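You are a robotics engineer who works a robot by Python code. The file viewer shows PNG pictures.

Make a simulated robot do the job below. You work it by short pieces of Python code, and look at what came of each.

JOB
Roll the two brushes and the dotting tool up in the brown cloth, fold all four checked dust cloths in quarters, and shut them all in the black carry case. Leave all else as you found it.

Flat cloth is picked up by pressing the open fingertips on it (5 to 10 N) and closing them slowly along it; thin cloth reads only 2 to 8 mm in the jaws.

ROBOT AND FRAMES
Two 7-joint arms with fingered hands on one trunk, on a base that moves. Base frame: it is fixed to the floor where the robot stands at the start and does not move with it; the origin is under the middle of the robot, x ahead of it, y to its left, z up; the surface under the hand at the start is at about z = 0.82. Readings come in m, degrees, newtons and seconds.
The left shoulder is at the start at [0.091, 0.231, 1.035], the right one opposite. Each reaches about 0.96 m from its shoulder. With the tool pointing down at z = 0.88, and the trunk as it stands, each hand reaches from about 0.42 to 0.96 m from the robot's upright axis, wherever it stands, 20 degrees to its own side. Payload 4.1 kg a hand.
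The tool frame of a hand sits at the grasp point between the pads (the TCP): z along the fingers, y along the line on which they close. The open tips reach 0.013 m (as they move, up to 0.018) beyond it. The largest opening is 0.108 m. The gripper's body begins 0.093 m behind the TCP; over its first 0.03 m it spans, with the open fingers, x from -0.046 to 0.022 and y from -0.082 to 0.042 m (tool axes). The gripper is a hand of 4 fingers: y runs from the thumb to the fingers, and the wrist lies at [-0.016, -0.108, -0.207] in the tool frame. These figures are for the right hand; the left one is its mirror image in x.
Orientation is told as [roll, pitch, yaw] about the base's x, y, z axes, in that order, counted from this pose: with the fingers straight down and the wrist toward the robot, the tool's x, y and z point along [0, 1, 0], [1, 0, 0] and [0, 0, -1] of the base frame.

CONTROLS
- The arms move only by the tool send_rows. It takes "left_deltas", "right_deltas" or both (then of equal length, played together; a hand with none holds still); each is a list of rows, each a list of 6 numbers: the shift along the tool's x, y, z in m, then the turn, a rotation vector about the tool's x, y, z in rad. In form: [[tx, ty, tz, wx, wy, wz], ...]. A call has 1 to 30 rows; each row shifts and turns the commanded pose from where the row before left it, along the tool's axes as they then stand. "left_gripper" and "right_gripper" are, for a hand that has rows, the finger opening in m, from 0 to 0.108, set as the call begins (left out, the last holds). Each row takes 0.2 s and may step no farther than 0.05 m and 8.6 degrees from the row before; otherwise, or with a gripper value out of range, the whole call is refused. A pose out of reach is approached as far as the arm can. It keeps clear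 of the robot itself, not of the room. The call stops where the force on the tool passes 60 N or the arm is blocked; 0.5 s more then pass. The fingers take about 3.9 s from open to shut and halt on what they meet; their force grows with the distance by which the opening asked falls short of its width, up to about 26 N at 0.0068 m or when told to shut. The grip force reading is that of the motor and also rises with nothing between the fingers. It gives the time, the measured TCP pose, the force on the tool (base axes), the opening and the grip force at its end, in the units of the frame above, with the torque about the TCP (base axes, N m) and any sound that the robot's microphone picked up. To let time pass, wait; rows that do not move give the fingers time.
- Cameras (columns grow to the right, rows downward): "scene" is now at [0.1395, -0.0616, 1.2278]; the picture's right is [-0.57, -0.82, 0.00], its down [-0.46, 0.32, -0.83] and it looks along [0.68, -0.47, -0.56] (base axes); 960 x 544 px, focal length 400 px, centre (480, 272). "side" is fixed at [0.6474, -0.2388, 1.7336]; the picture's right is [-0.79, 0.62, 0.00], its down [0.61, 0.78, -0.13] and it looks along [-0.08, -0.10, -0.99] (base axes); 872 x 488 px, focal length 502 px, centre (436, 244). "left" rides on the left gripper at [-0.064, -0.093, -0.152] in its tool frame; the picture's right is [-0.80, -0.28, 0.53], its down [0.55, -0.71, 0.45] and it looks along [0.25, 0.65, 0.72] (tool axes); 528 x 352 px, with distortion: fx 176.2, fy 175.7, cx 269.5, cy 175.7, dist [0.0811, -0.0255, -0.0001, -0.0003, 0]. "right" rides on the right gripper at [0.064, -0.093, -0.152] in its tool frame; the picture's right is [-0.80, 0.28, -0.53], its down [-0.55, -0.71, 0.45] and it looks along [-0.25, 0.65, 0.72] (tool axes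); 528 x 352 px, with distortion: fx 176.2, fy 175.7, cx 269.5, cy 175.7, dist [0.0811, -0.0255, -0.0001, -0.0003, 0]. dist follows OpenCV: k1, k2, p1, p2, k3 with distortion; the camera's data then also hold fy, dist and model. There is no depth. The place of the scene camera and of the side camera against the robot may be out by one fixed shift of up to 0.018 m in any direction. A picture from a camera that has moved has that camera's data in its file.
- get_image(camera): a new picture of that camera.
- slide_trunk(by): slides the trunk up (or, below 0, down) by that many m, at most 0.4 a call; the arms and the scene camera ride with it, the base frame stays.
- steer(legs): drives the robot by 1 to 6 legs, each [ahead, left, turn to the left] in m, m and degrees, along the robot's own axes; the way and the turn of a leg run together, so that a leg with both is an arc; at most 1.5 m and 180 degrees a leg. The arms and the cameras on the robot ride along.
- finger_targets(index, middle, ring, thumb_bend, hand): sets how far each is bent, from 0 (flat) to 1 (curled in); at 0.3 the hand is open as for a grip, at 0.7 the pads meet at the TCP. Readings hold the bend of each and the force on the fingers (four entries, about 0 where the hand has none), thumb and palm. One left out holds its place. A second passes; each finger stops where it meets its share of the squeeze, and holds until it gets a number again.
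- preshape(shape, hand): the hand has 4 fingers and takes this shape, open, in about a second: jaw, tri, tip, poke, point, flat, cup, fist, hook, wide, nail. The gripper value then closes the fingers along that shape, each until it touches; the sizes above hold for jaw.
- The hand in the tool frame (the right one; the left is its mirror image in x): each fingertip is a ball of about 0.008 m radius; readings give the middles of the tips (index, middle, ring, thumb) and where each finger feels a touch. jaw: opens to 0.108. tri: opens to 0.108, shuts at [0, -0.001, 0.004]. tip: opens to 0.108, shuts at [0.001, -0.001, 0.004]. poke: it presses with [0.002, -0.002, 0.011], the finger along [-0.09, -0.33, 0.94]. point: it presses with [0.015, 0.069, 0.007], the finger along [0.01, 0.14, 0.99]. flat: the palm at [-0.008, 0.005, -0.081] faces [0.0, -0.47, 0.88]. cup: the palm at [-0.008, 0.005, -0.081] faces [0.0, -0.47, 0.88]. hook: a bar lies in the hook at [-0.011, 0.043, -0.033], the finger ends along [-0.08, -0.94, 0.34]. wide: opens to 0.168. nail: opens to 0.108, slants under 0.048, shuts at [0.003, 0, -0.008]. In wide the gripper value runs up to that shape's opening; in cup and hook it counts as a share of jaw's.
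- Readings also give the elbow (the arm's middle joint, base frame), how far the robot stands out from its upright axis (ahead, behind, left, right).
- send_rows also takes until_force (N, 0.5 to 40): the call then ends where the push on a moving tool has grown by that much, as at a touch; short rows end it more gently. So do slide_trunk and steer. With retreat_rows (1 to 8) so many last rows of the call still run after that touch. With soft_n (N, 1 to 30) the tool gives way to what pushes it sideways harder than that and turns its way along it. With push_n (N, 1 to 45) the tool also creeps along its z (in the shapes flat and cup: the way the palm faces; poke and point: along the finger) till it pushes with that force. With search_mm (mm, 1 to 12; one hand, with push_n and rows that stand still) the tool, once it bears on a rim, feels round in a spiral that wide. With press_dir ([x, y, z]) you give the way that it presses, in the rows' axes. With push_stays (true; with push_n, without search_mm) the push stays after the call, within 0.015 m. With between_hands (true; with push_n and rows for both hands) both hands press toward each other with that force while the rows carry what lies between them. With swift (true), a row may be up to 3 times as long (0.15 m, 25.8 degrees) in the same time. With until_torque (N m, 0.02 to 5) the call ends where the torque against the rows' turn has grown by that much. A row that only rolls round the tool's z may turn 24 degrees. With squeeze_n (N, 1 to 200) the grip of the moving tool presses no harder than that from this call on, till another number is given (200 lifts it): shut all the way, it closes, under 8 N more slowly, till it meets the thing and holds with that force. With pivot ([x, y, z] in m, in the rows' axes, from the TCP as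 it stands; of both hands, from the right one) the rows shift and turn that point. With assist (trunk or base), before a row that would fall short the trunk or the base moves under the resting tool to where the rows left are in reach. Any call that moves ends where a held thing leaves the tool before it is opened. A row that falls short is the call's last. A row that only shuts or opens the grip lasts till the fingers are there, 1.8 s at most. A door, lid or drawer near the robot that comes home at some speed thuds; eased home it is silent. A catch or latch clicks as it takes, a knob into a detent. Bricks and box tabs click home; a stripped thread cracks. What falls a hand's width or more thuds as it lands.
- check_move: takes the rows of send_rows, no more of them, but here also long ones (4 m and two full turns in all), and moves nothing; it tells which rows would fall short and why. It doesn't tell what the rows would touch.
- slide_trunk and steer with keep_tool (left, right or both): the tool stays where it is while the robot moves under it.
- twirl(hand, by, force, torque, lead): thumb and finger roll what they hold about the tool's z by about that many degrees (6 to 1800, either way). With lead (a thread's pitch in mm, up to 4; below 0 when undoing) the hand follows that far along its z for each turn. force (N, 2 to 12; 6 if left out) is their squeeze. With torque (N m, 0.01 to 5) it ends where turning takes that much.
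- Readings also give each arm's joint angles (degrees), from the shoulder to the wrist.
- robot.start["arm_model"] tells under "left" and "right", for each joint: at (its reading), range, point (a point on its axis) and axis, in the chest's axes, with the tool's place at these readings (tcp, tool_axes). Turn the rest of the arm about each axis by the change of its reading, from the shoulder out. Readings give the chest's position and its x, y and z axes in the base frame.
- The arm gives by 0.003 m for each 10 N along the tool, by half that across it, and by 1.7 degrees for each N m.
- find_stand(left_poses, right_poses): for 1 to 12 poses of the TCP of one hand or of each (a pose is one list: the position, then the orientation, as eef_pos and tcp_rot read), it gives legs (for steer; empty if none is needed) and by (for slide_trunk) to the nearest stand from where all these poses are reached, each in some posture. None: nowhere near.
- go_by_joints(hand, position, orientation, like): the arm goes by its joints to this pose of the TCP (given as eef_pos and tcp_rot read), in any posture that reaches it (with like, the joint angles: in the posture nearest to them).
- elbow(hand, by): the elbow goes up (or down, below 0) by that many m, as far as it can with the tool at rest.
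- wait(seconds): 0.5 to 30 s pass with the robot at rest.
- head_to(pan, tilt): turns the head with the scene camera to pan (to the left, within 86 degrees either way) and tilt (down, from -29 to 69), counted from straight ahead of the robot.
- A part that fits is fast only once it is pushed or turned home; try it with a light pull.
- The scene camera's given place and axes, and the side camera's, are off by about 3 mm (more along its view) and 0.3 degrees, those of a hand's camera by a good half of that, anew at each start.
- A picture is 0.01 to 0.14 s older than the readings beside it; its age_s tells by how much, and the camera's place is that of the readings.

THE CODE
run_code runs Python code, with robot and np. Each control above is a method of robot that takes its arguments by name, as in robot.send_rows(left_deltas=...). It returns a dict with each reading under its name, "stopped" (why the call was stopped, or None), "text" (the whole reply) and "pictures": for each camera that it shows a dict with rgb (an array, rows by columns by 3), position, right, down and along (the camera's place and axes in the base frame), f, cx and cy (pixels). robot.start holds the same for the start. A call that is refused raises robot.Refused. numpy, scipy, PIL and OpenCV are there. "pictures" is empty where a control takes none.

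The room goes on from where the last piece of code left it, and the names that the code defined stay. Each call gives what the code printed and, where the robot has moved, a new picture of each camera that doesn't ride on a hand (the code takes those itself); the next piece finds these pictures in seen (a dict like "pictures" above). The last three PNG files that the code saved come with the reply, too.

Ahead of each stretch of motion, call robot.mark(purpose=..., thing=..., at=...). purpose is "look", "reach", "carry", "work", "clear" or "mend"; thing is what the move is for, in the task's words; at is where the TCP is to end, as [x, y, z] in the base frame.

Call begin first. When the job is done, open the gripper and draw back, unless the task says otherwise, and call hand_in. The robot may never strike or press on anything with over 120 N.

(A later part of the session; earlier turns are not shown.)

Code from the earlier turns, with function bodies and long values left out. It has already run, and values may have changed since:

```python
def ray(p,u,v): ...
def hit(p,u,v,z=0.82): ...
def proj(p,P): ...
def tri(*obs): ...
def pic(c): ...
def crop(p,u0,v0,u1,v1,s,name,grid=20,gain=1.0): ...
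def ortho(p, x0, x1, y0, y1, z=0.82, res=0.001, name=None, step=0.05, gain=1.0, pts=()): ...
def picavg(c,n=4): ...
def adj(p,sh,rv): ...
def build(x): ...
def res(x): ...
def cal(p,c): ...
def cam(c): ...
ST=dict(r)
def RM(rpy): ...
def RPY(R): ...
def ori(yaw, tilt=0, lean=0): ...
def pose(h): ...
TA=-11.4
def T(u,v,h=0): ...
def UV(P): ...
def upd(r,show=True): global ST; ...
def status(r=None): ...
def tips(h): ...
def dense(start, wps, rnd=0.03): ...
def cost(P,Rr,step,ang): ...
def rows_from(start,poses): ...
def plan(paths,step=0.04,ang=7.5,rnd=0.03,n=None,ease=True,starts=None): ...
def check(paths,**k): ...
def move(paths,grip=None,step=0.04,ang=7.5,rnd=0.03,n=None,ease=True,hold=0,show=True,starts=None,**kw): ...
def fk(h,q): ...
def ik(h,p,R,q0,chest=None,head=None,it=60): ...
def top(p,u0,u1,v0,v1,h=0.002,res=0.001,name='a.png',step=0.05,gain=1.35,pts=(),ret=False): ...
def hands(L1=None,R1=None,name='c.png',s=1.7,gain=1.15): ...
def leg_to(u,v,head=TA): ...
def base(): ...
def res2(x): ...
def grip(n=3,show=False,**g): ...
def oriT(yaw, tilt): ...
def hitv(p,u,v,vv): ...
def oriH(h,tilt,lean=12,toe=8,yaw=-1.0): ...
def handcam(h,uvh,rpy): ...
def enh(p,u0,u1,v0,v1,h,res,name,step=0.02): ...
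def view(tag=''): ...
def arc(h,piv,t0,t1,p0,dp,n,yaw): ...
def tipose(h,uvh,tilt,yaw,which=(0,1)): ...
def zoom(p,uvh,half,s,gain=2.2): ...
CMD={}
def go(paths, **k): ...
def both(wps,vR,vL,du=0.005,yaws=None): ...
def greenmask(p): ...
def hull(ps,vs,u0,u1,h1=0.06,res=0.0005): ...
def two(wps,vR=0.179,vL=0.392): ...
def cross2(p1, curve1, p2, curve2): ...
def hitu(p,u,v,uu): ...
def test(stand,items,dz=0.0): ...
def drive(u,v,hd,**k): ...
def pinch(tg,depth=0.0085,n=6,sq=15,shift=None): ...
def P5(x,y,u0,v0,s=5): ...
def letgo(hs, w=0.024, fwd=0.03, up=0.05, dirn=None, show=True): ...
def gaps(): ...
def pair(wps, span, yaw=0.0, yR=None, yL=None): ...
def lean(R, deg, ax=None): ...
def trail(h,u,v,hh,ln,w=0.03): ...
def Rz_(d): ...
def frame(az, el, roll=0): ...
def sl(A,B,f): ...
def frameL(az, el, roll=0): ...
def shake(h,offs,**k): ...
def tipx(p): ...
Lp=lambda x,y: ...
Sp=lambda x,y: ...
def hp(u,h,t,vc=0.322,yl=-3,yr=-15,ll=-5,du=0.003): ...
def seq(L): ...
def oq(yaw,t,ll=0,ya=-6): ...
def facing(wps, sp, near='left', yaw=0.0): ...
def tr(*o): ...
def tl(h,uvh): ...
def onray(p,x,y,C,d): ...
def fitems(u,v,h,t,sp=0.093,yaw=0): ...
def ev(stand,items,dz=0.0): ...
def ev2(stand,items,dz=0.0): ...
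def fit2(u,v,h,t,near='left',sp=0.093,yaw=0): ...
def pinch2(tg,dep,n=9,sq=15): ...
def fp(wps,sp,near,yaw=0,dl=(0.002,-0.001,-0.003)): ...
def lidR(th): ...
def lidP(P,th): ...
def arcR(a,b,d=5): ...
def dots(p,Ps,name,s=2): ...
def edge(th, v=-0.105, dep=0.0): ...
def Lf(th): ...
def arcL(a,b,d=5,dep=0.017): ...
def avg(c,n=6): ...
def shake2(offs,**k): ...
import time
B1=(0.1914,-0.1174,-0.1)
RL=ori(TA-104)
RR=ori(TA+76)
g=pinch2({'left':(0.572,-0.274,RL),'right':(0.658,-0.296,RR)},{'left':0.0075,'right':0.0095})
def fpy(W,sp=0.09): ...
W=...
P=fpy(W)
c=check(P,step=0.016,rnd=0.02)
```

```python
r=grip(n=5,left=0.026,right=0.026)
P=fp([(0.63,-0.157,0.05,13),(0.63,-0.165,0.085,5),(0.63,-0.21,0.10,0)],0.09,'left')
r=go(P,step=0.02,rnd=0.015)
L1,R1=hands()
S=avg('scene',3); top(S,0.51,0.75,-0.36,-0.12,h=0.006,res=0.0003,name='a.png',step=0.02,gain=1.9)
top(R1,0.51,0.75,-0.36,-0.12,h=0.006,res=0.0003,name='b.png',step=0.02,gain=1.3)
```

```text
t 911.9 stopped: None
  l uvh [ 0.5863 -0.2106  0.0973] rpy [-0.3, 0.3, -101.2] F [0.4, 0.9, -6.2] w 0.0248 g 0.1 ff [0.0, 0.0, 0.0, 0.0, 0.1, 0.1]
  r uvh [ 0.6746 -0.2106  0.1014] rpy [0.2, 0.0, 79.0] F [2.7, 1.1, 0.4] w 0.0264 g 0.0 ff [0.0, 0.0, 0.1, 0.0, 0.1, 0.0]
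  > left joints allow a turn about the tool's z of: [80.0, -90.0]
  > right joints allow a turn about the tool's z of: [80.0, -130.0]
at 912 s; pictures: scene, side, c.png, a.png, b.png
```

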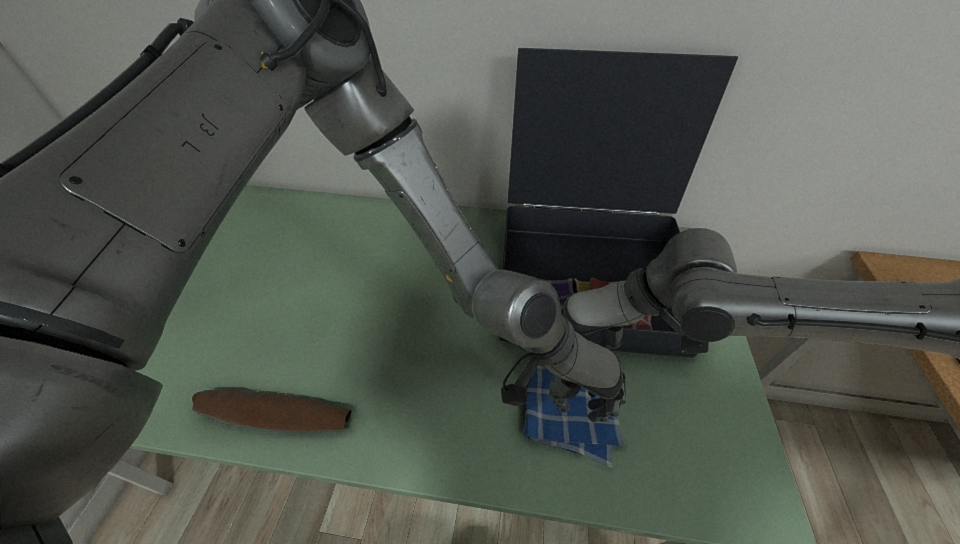

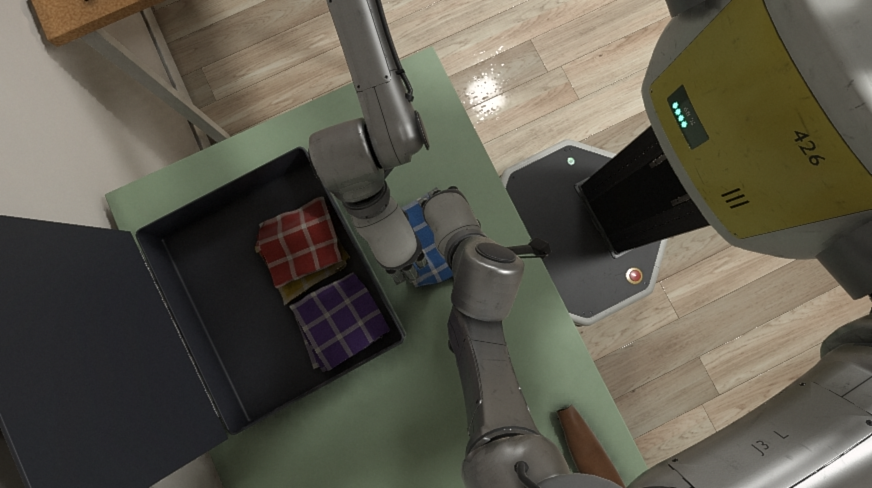

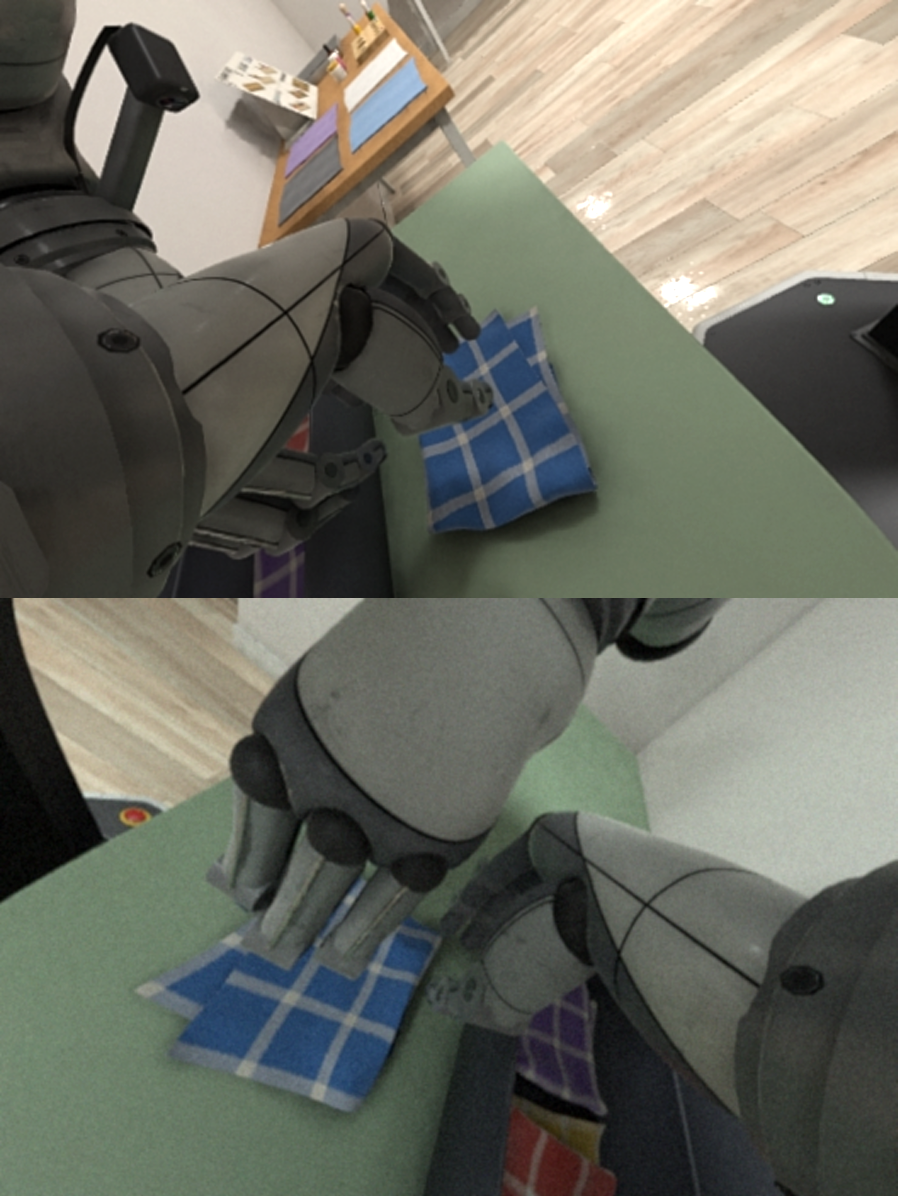

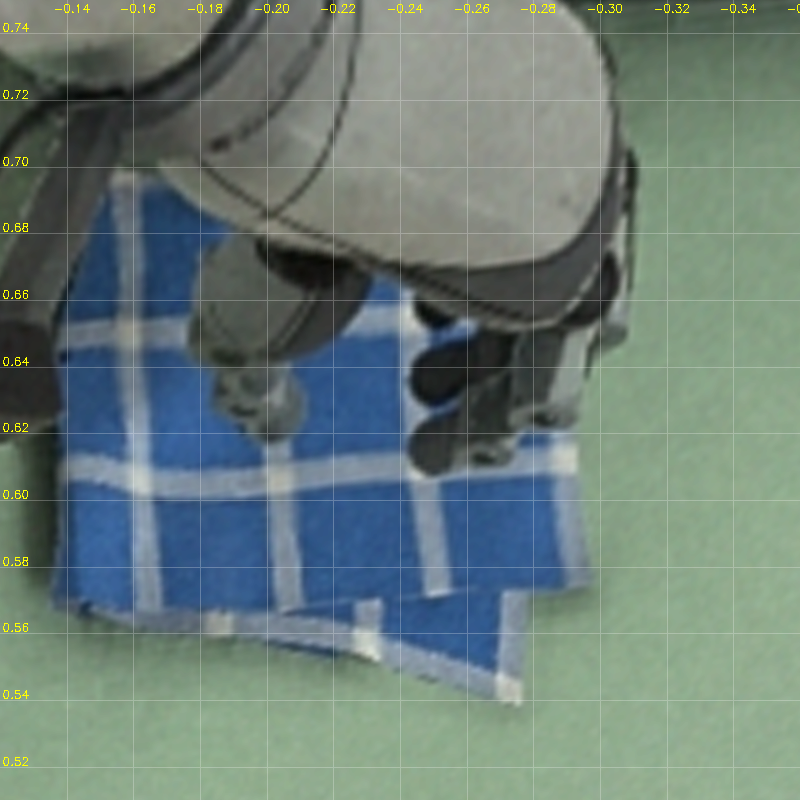

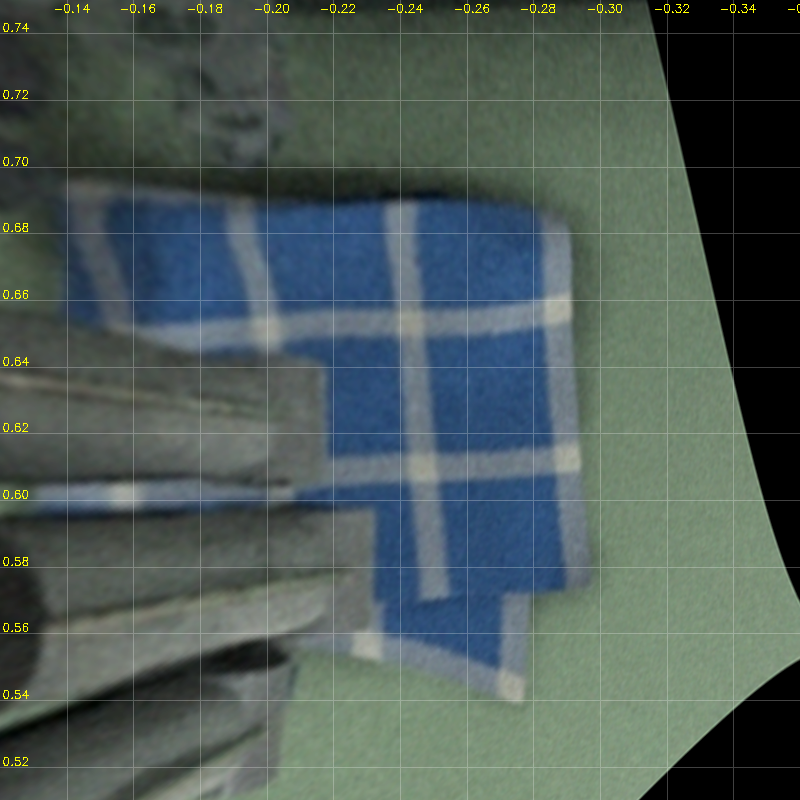

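```python
RL=ori(TA-90); RR=ori(TA+90)
P={'left':[(T(0.589,-0.265,0.075),RL),(T(0.589,-0.279,0.04),RL)],'right':[(T(0.676,-0.27,0.078),RR),(T(0.676,-0.285,0.043),RR)]}
WT=[(0.632,-0.276,0.04,0),(0.632,-0.24,0.092,0),(0.632,-0.17,0.128,4),(0.632,-0.10,0.124,8),(0.632,-0.04,0.087,12),(0.632,-0.008,0.046,14),(0.632,0.008,0.027,14)]
Q=fp(WT,0.088,'left')
c=check({k:P[k]+Q[k] for k in P},step=0.025,rnd=0.02)
if 'every row' in c['text']:
    robot.mark(purpose='mend',thing='blue checked dust cloth (open the second fold)',at=T(0.632,0.008,0.027).tolist())
    r=go(P,step=0.025,rnd=0.02,grip={'left':0.048,'right':0.04},show=False)
    g=pinch2({'left':(0.589,-0.279,RL),'right':(0.676,-0.285,RR)},{'left':0.007,'right':0.009},n=10)
    L1,R1=hands()
```

```text
20 rows: every row is in reach
left fingertips at the last pose, as now bent (base frame): [[0.569, -0.129, 0.846], [0.586, -0.132, 0.846], [0.604, -0.135, 0.85], [0.586, -0.089, 0.836]]
right fingertips at the last pose, as now bent (base frame): [[0.661, -0.105, 0.837], [0.679, -0.109, 0.837], [0.696, -0.111, 0.842], [0.662, -0.147, 0.85]]
t 916.2 stopped: None
  l uvh [ 0.5886 -0.2781  0.013 ] rpy [0.0, 0.7, -101.1] F [-1.1, 0.0, 13.3] w 0.0468 g 0.1 ff [1.4, 1.2, 0.0, 0.0, 0.0, 0.0]
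  r uvh [ 0.6761 -0.2839  0.0142] rpy [0.1, -0.5, 79.0] F [2.1, -0.1, 9.4] w 0.0391 g 0.1 ff [0.1, 0.1, 0.0, 0.0, 0.0, 0.1]
  > left joints allow a turn about the tool's z of: [80.0, -70.0]
  > right joints allow a turn about the tool's z of: [80.0, -130.0]
t 920.9 stopped: None
  l uvh [ 0.5898 -0.2778  0.0127] rpy [0.1, 0.5, -101.5] F [3.4, 1.6, 10.9] w 0.0022 g 15.4 ff [0.0, 0.0, 0.1, 0.0, 0.0, 0.0]
  r uvh [ 0.6761 -0.2838  0.0141] rpy [0.0, -0.2, 79.0] F [2.0, 0.0, 8.0] w 0.0003 g 15.3 ff [0.0, 0.0, 0.0, 0.0, 0.1, 0.1]
  > left joints allow a turn about the tool's z of: [80.0, -70.0]
  > right joints allow a turn about the tool's z of: [80.0, -130.0]
{'left': 0.017, 'right': 0.0152}
at 921 s; pictures: scene, side, c.png
```

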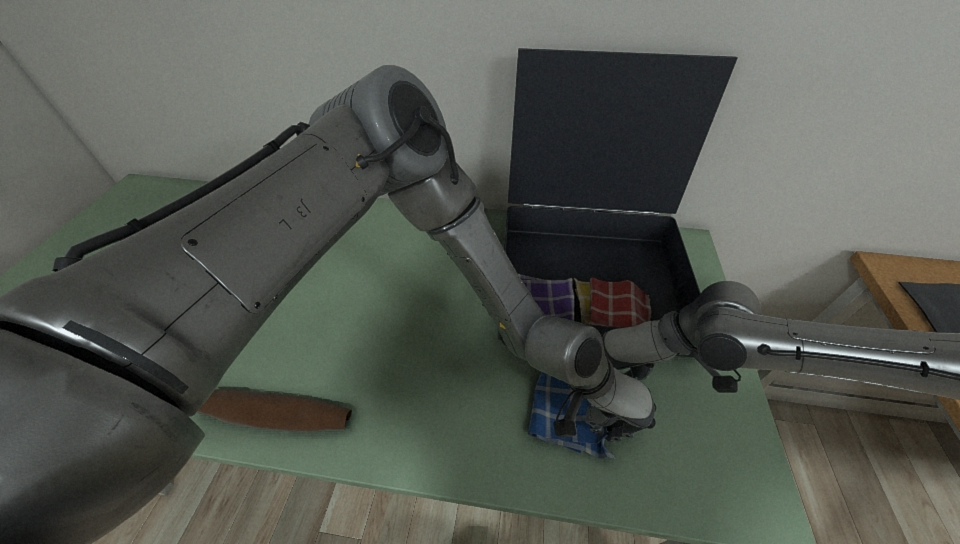

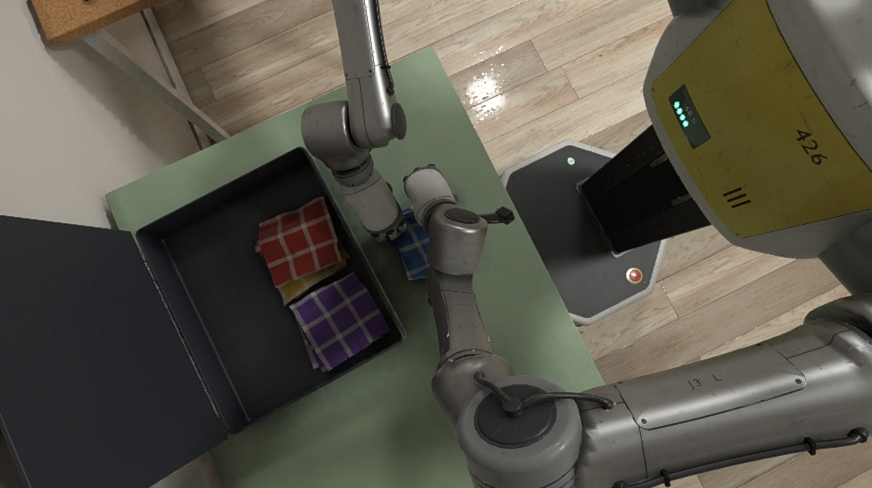

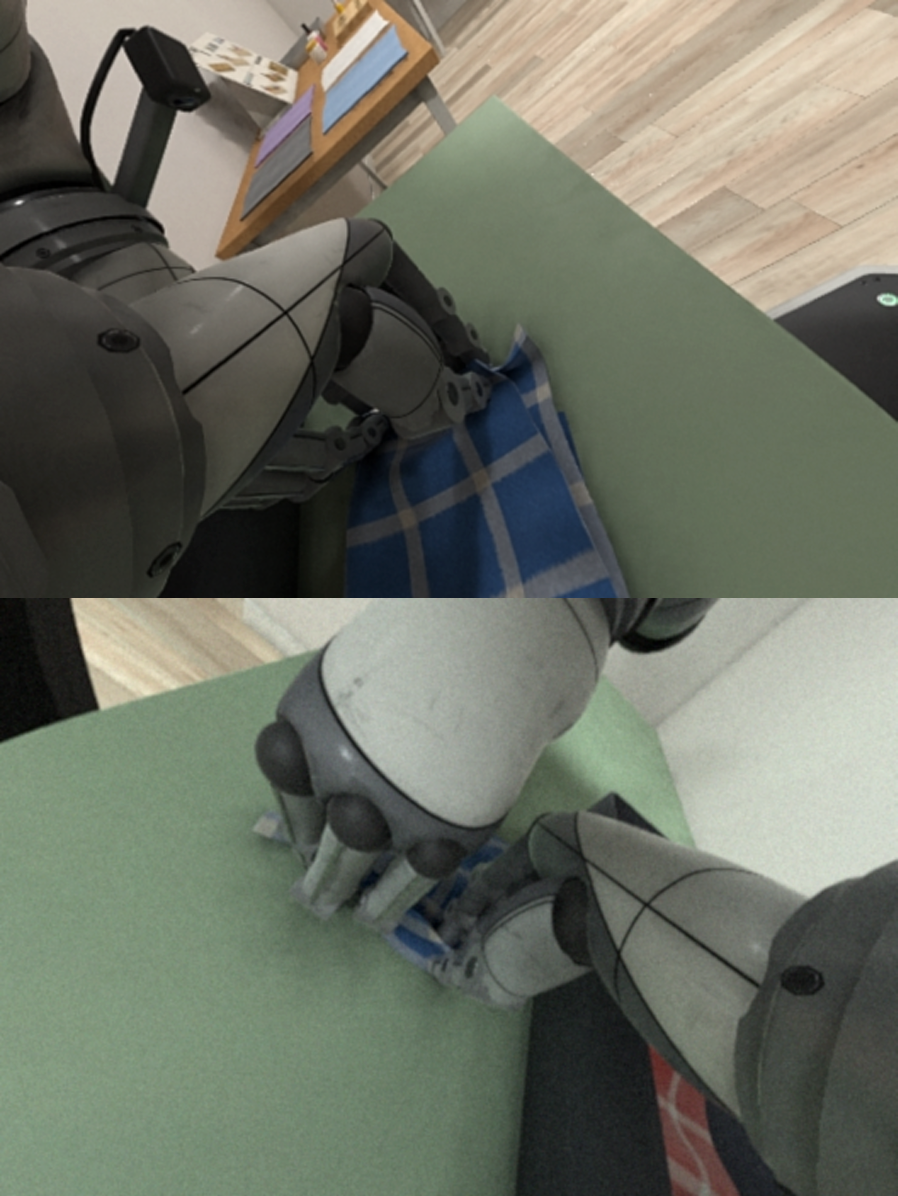

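```python
r=go(fp(WT[:3],0.088,'left'),step=0.018,rnd=0.025)
gaps(); time.sleep(0.4)
L1,R1=hands(); S=cam('scene')
x,y=proj(S,T(0.6,-0.19,0.04))[:2]; x=int(x);y=int(y)
crop(S,x-70,y-60,x+70,y+50,6,'a.png',gain=1.9)
```

```text
t 923.7 stopped: None
  l uvh [ 0.5899 -0.1705  0.1258] rpy [0.0, -3.8, -101.4] F [1.2, 1.1, -5.5] w 0.0012 g 15.0 ff [0.0, 0.0, 0.0, 0.0, 0.1, 0.1]
  r uvh [ 0.6762 -0.1701  0.129 ] rpy [0.0, 3.9, 78.9] F [0.2, -0.1, -2.6] w 0.0 g 15.0 ff [0.0, 0.1, 0.1, 0.0, 0.0, 0.0]
  > left joints allow a turn about the tool's z of: [80.0, -120.0]
  > right joints allow a turn about the tool's z of: [80.0, -130.0]
gaps {'left': (0.0156, 15.0), 'right': (0.0155, 15.0)}
at 924 s; pictures: scene, side, c.png, a.png
```

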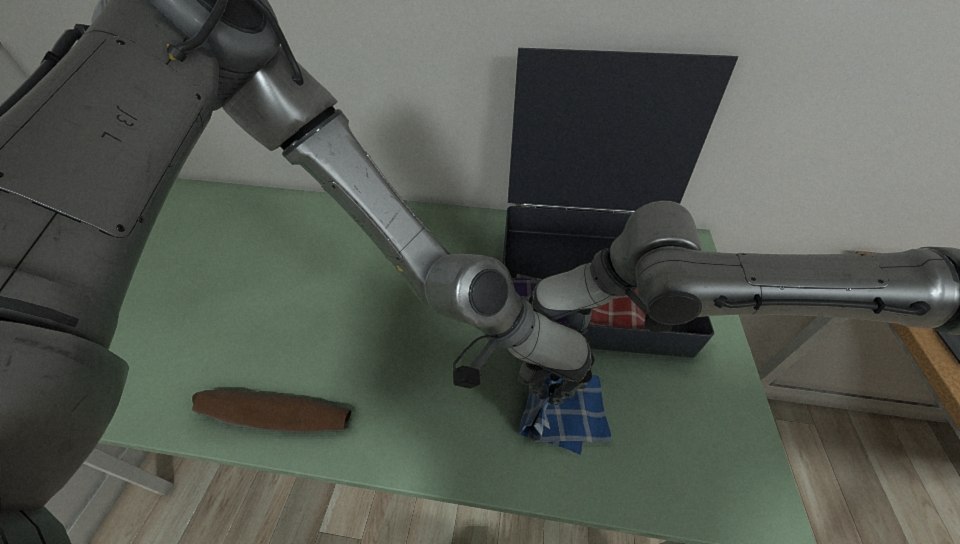

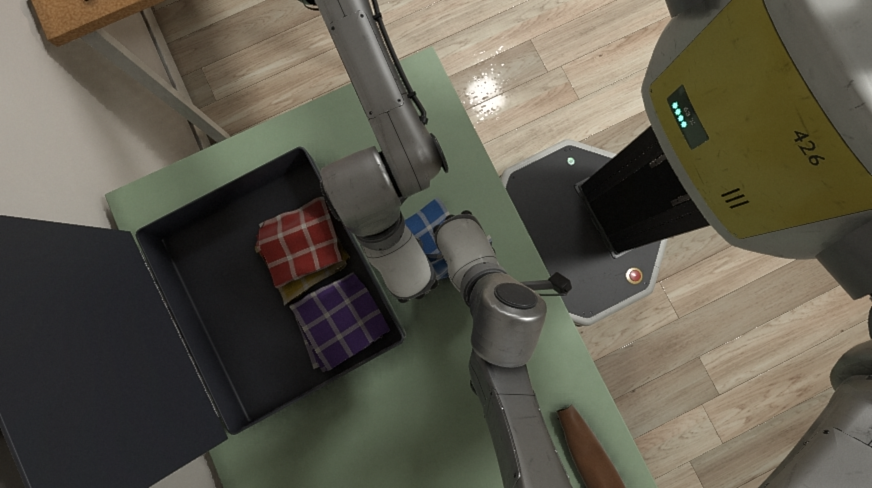

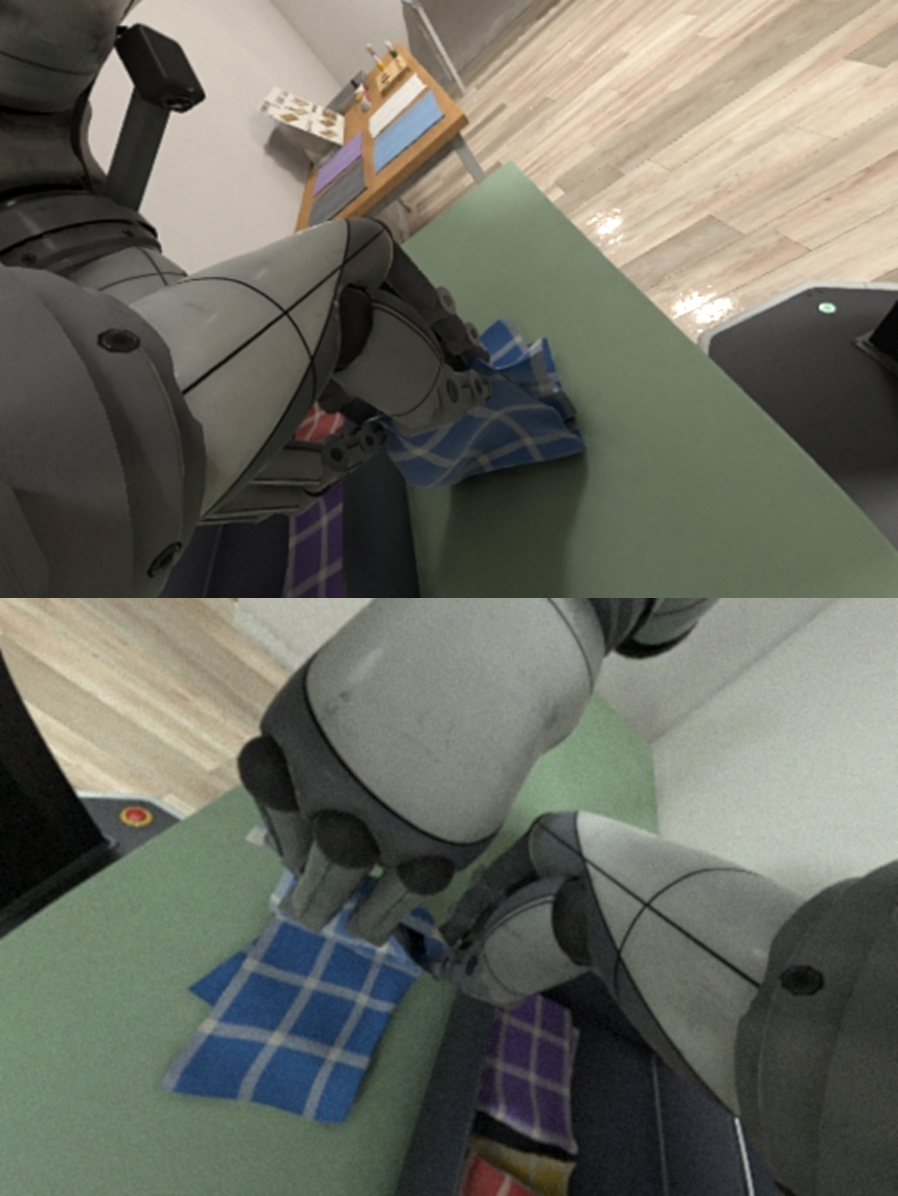

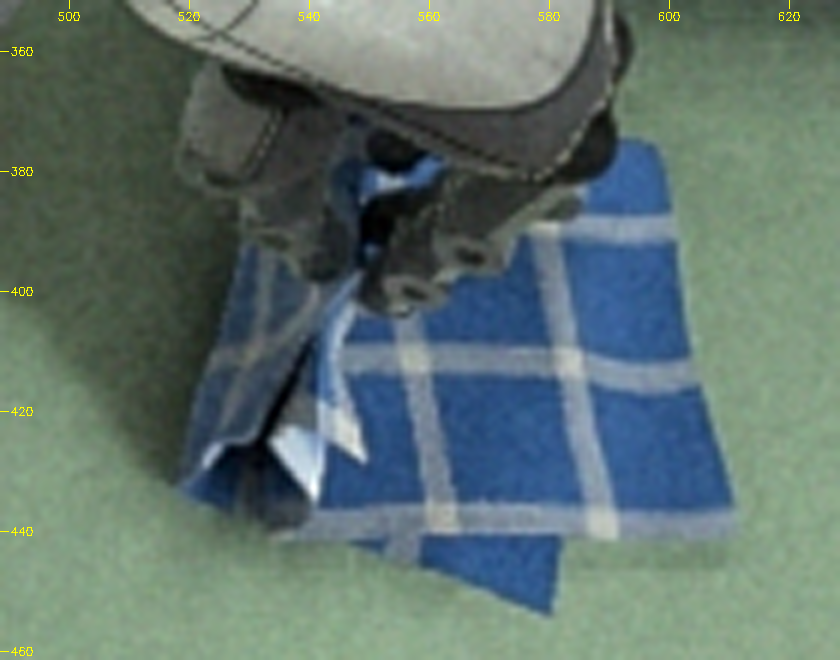

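```python
r=go(fp(WT[3:]+[(0.632,0.022,0.026,14)],0.088,'left'),step=0.016,rnd=0.025)
gaps(); time.sleep(0.3)
L1,R1=hands(); S=avg('scene',3)
top(S,0.49,0.75,-0.32,0.08,h=0.005,res=0.0004,name='a.png',step=0.02,gain=1.9)
```

```text
t 928.2 stopped: None
  l uvh [0.5895 0.0228 0.0239] rpy [-0.1, -13.7, -101.4] F [-0.8, 1.3, -2.9] w 0.0009 g 15.2 ff [0.0, 0.0, 0.1, 0.0, 0.1, 0.0]
  r uvh [0.6742 0.0224 0.0266] rpy [0.2, 13.7, 78.9] F [1.0, 0.1, -1.6] w 0.0 g 14.4 ff [0.0, 0.0, 0.0, 0.0, 0.0, 0.0]
  > left joints allow a turn about the tool's z of: [80.0, -140.0]
  > right joints allow a turn about the tool's z of: [80.0, -90.0]
gaps {'left': (0.0167, 15.2), 'right': (0.0155, 14.4)}
at 928 s; pictures: scene, side, c.png, a.png
```

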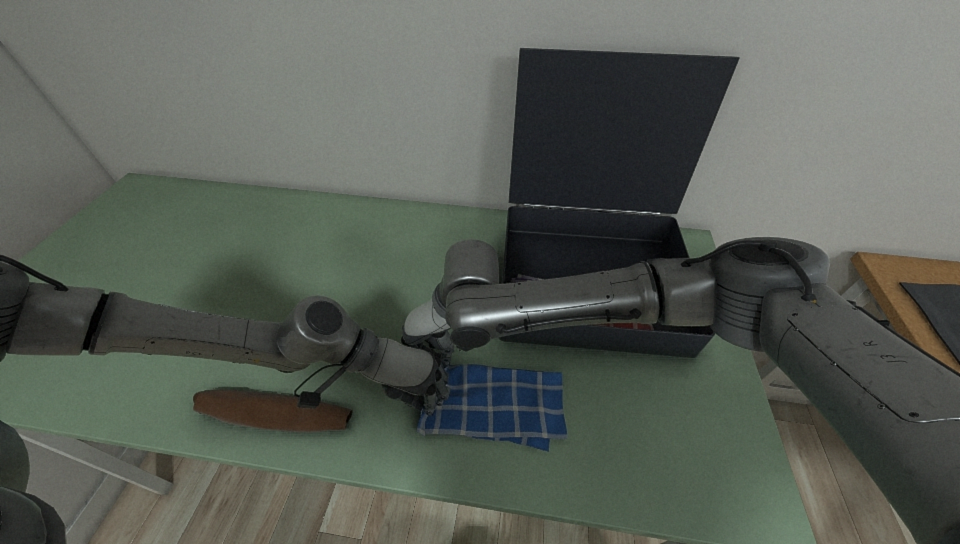

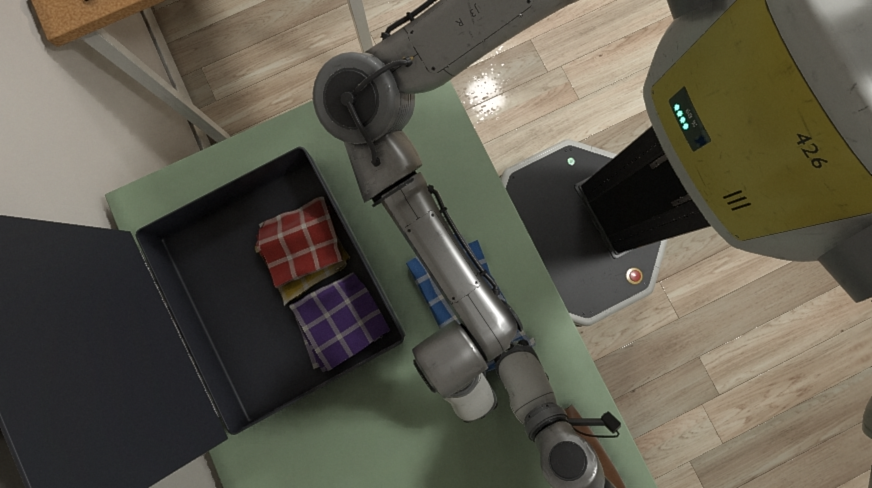

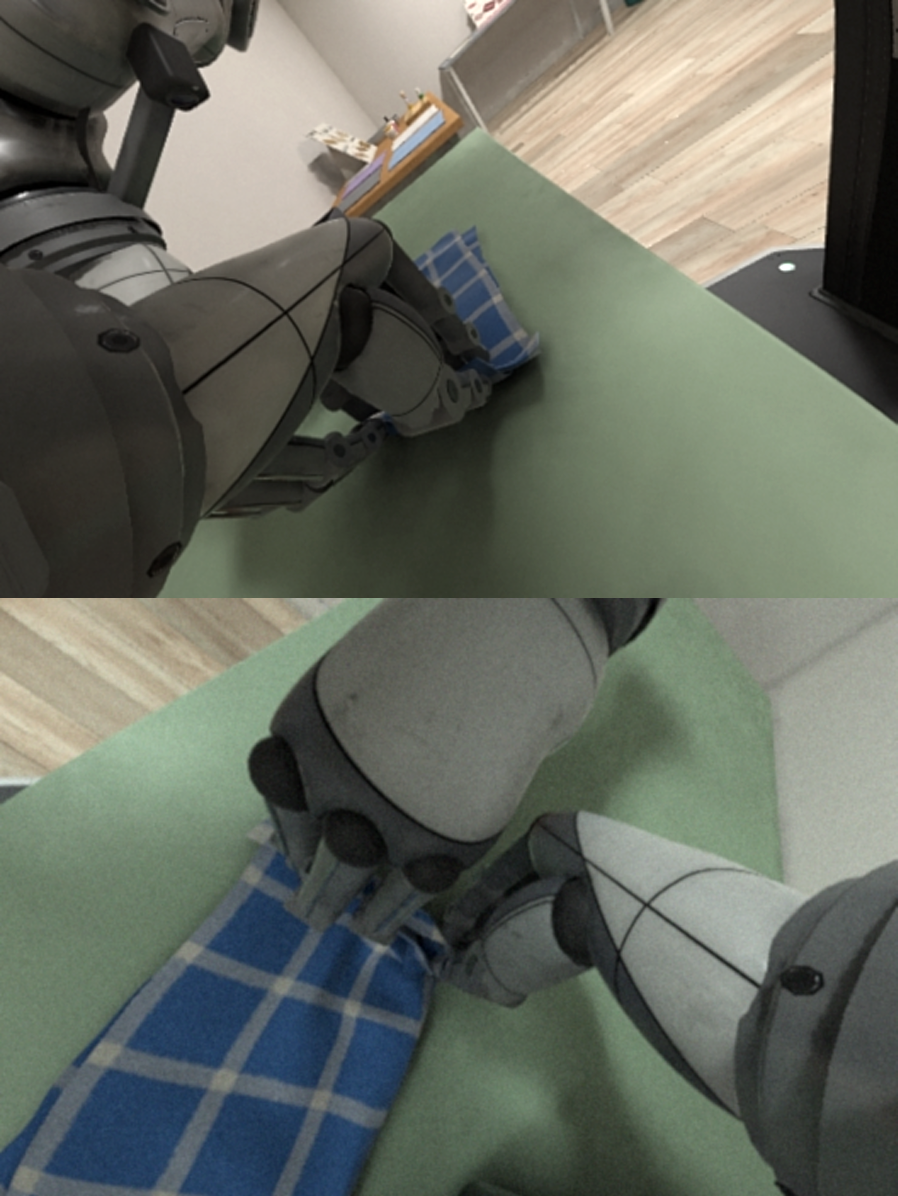

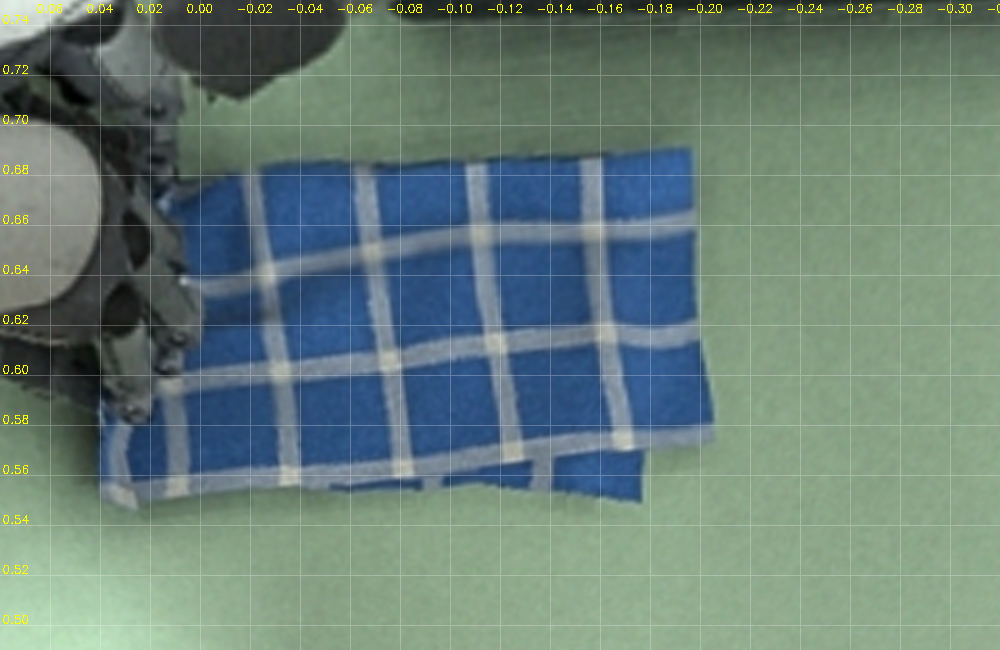

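```python
print(ST['trunk travel'] if 'trunk travel' in ST else [k for k in ST if 'trunk' in k], ST['chest position'])
def it2(t,yl=0,yr=0): return [('left',T(0.562,0.045,0.008),ori(TA+yl,t)),('right',T(0.585,-0.198,0.008),ori(TA+yr,t)),('left',T(0.67,0.06,0.12),ori(TA+yl,t)),('right',T(0.68,-0.18,0.12),ori(TA+yr,t))]
for st,dz in [(B1,0),(B1,0.1),((0.14,-0.10,0),0),((0.10,-0.10,0),0)]:
    print(st,dz,[(t,ev2(st,it2(t),dz)) for t in (0,12)], ev2(st,it2(0,-30,15),dz))
```

```text
['trunk travel left (down, up)'] [0.1684, -0.1516, 1.2938]
(0.1914, -0.1174, -0.1) 0 [(0, [10, 18, 3, 10]), (12, [8, 15, 5, 11])] [8, 14, 5, 9]
(0.1914, -0.1174, -0.1) 0.1 [(0, [27, 33, 17, 24]), (12, [24, 31, 17, 24])] [25, 31, 17, 23]
(0.14, -0.1, 0) 0 [(0, [15, 21, 11, 16]), (12, [13, 18, 14, 19])] [13, 18, 12, 16]
(0.1, -0.1, 0) 0 [(0, [19, 25, 17, 23]), (12, [18, 23, 21, 26])] [17, 22, 18, 22]
at 928 s; pictures: none, as the robot has not moved
```

```python
r=grip(n=5,left=0.026,right=0.026)
P=fp([(0.632,0.034,0.045,12),(0.636,0.04,0.08,4),(0.66,0.02,0.125,0)],0.09,'left')
r=go(P,step=0.02,rnd=0.015)
L1,R1=hands(); S=avg('scene',3)
top(S,0.50,0.74,-0.24,0.14,h=0.005,res=0.00035,name='a.png',step=0.02,gain=1.9)
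top(L1,0.50,0.74,-0.24,0.14,h=0.005,res=0.00035,name='b.png',step=0.02,gain=1.6)
```

```text
t 931.8 stopped: None
  l uvh [0.6168 0.0202 0.123 ] rpy [-0.4, 0.2, -101.3] F [-0.4, 1.0, -4.9] w 0.0276 g 0.1 ff [0.0, 0.1, 0.0, 0.0, 0.0, 0.0]
  r uvh [0.7042 0.0202 0.1258] rpy [0.1, -0.1, 78.9] F [1.7, 1.7, -2.4] w 0.0267 g 0.0 ff [0.0, 0.0, 0.1, 0.0, 0.1, 0.0]
  > left joints allow a turn about the tool's z of: [80.0, -20.0]
  > right joints allow a turn about the tool's z of: [80.0, -130.0]
at 932 s; pictures: scene, side, c.png, a.png, b.png
```

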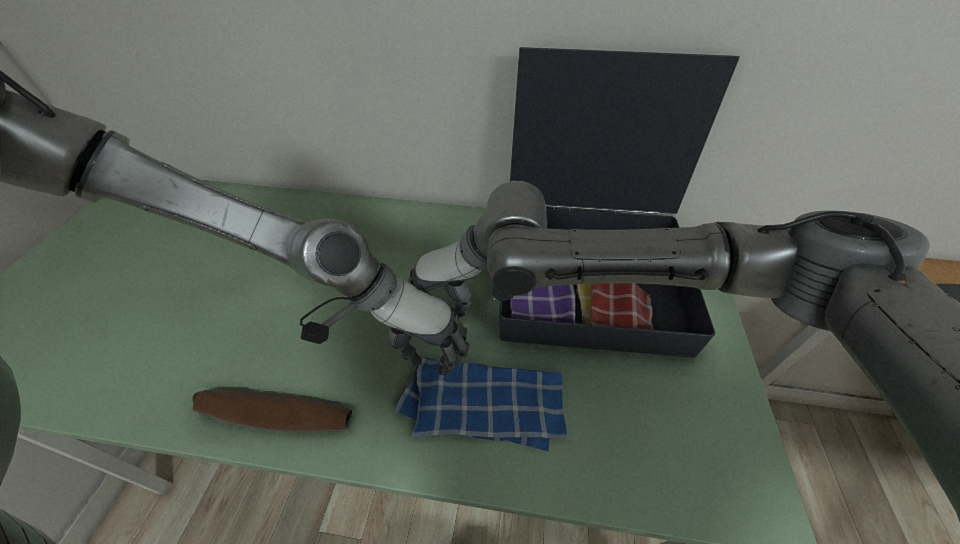

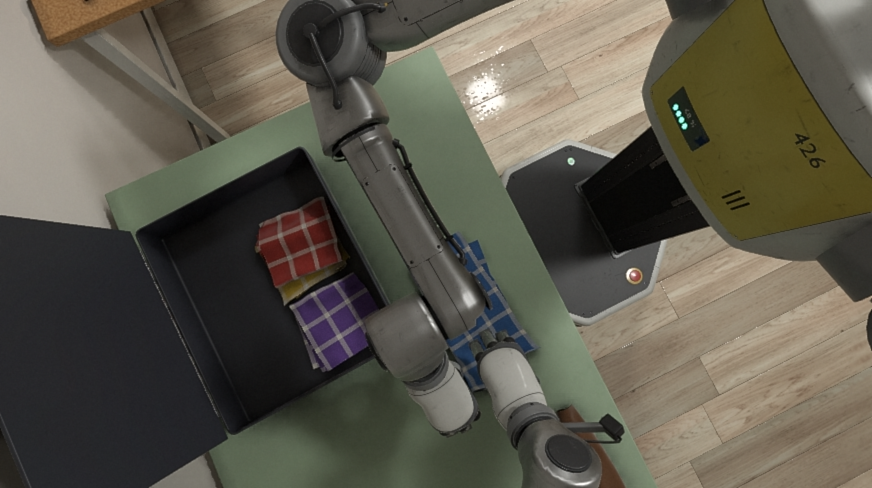

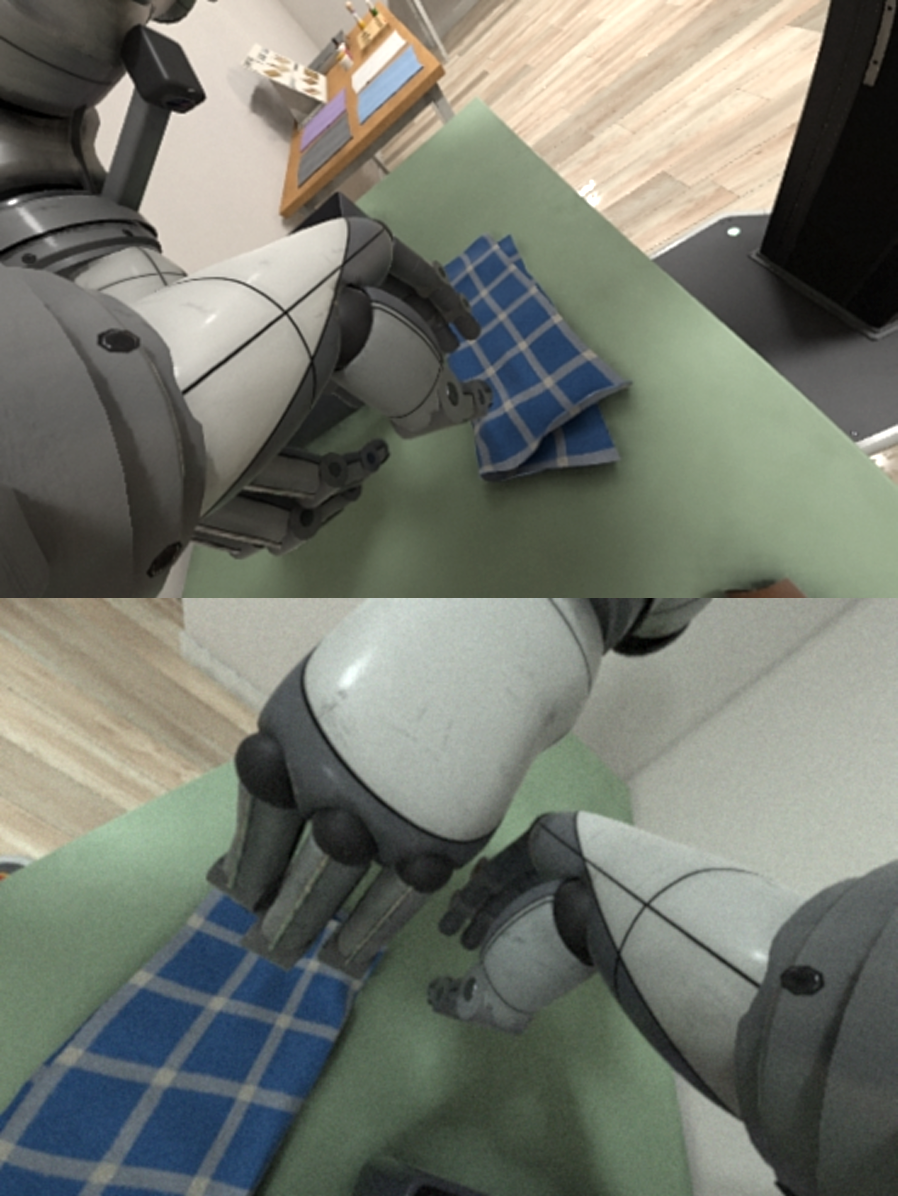

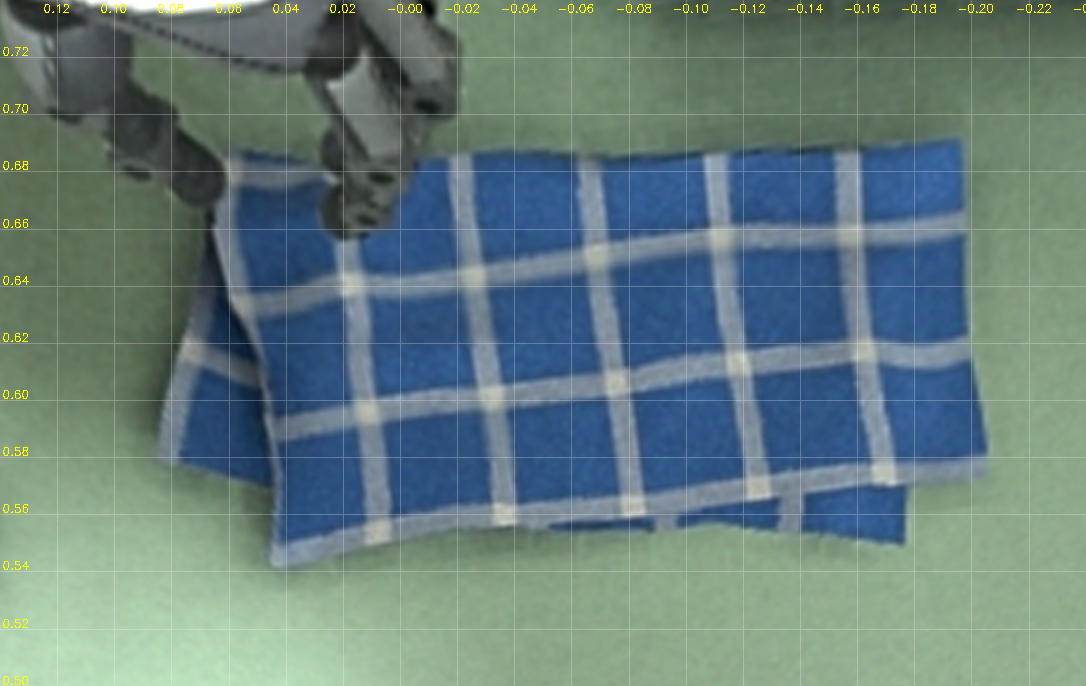

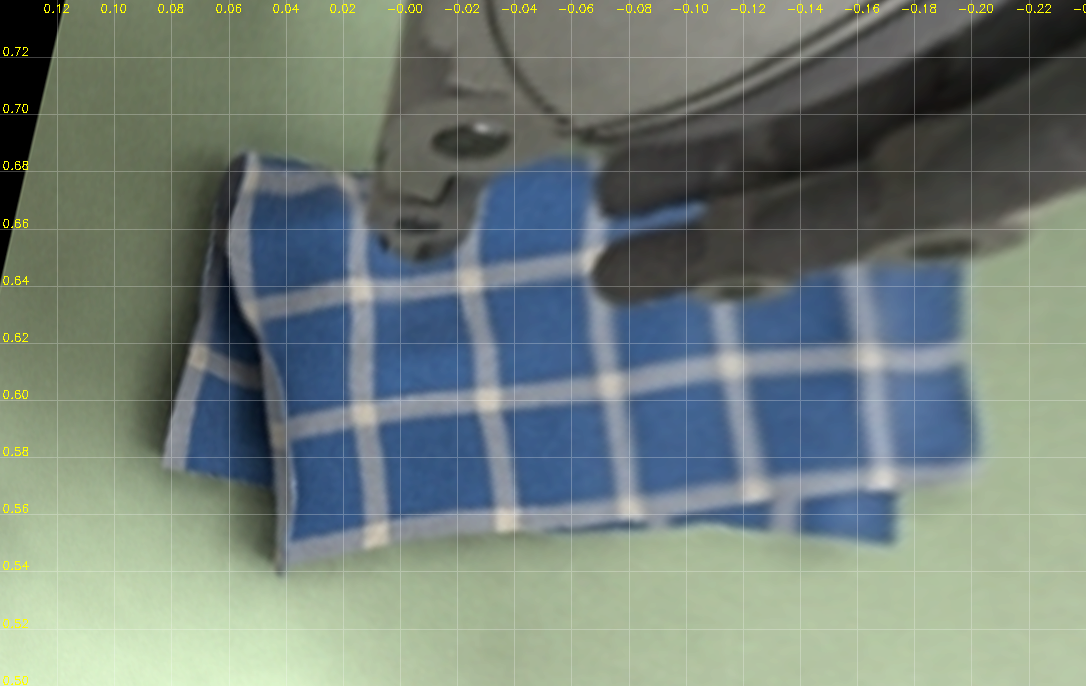

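```python
def Lw(u,v,h,y,t=0): return (T(u,v,h),ori(TA+y,t))
A={'left':[Lw(0.60,0.05,0.12,-60),Lw(0.56,0.035,0.09,-10),Lw(0.55,0.025,0.05,6)],
   'right':[Lw(0.68,-0.08,0.125,90),Lw(0.61,-0.18,0.095,92),Lw(0.59,-0.199,0.05,94)]}
Bq={'left':[Lw(0.55,0.025,0.008,6),Lw(0.57,0.027,0.008,6),Lw(0.58,0.029,0.05,5),Lw(0.635,0.035,0.11,0),Lw(0.72,0.04,0.118,-6),Lw(0.665,0.046,0.106,-7),Lw(0.622,0.051,0.07,-8),Lw(0.598,0.053,0.02,-8)],
    'right':[Lw(0.59,-0.199,0.01,94),Lw(0.589,-0.179,0.01,94),Lw(0.597,-0.176,0.045,93),Lw(0.635,-0.168,0.095,88),Lw(0.685,-0.164,0.122,82),Lw(0.635,-0.158,0.108,81),Lw(0.59,-0.153,0.072,80),Lw(0.562,-0.151,0.02,80)]}
c=check({k:A[k]+Bq[k] for k in A},step=0.04,rnd=0.005)
```

```text
25 rows: left hand would fall short: row 11, 12, 13, 14 (row 11: joint 4, 5, 7 at its end (1 is at the shoulder); short by 0.006 m and 5.0 degrees; another posture of the arm reaches the last pose; with assist the robot looks for a place from which the rows are in reach)
left fingertips at the last pose, as now bent (base frame): [[0.613, -0.082, 0.837], [0.62, -0.065, 0.837], [0.626, -0.047, 0.841], [0.576, -0.058, 0.837]]
right fingertips at the last pose, as now bent (base frame): [[0.52, -0.236, 0.837], [0.537, -0.243, 0.837], [0.553, -0.249, 0.841], [0.513, -0.28, 0.838]]
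at 932 s; pictures: scene, side
```

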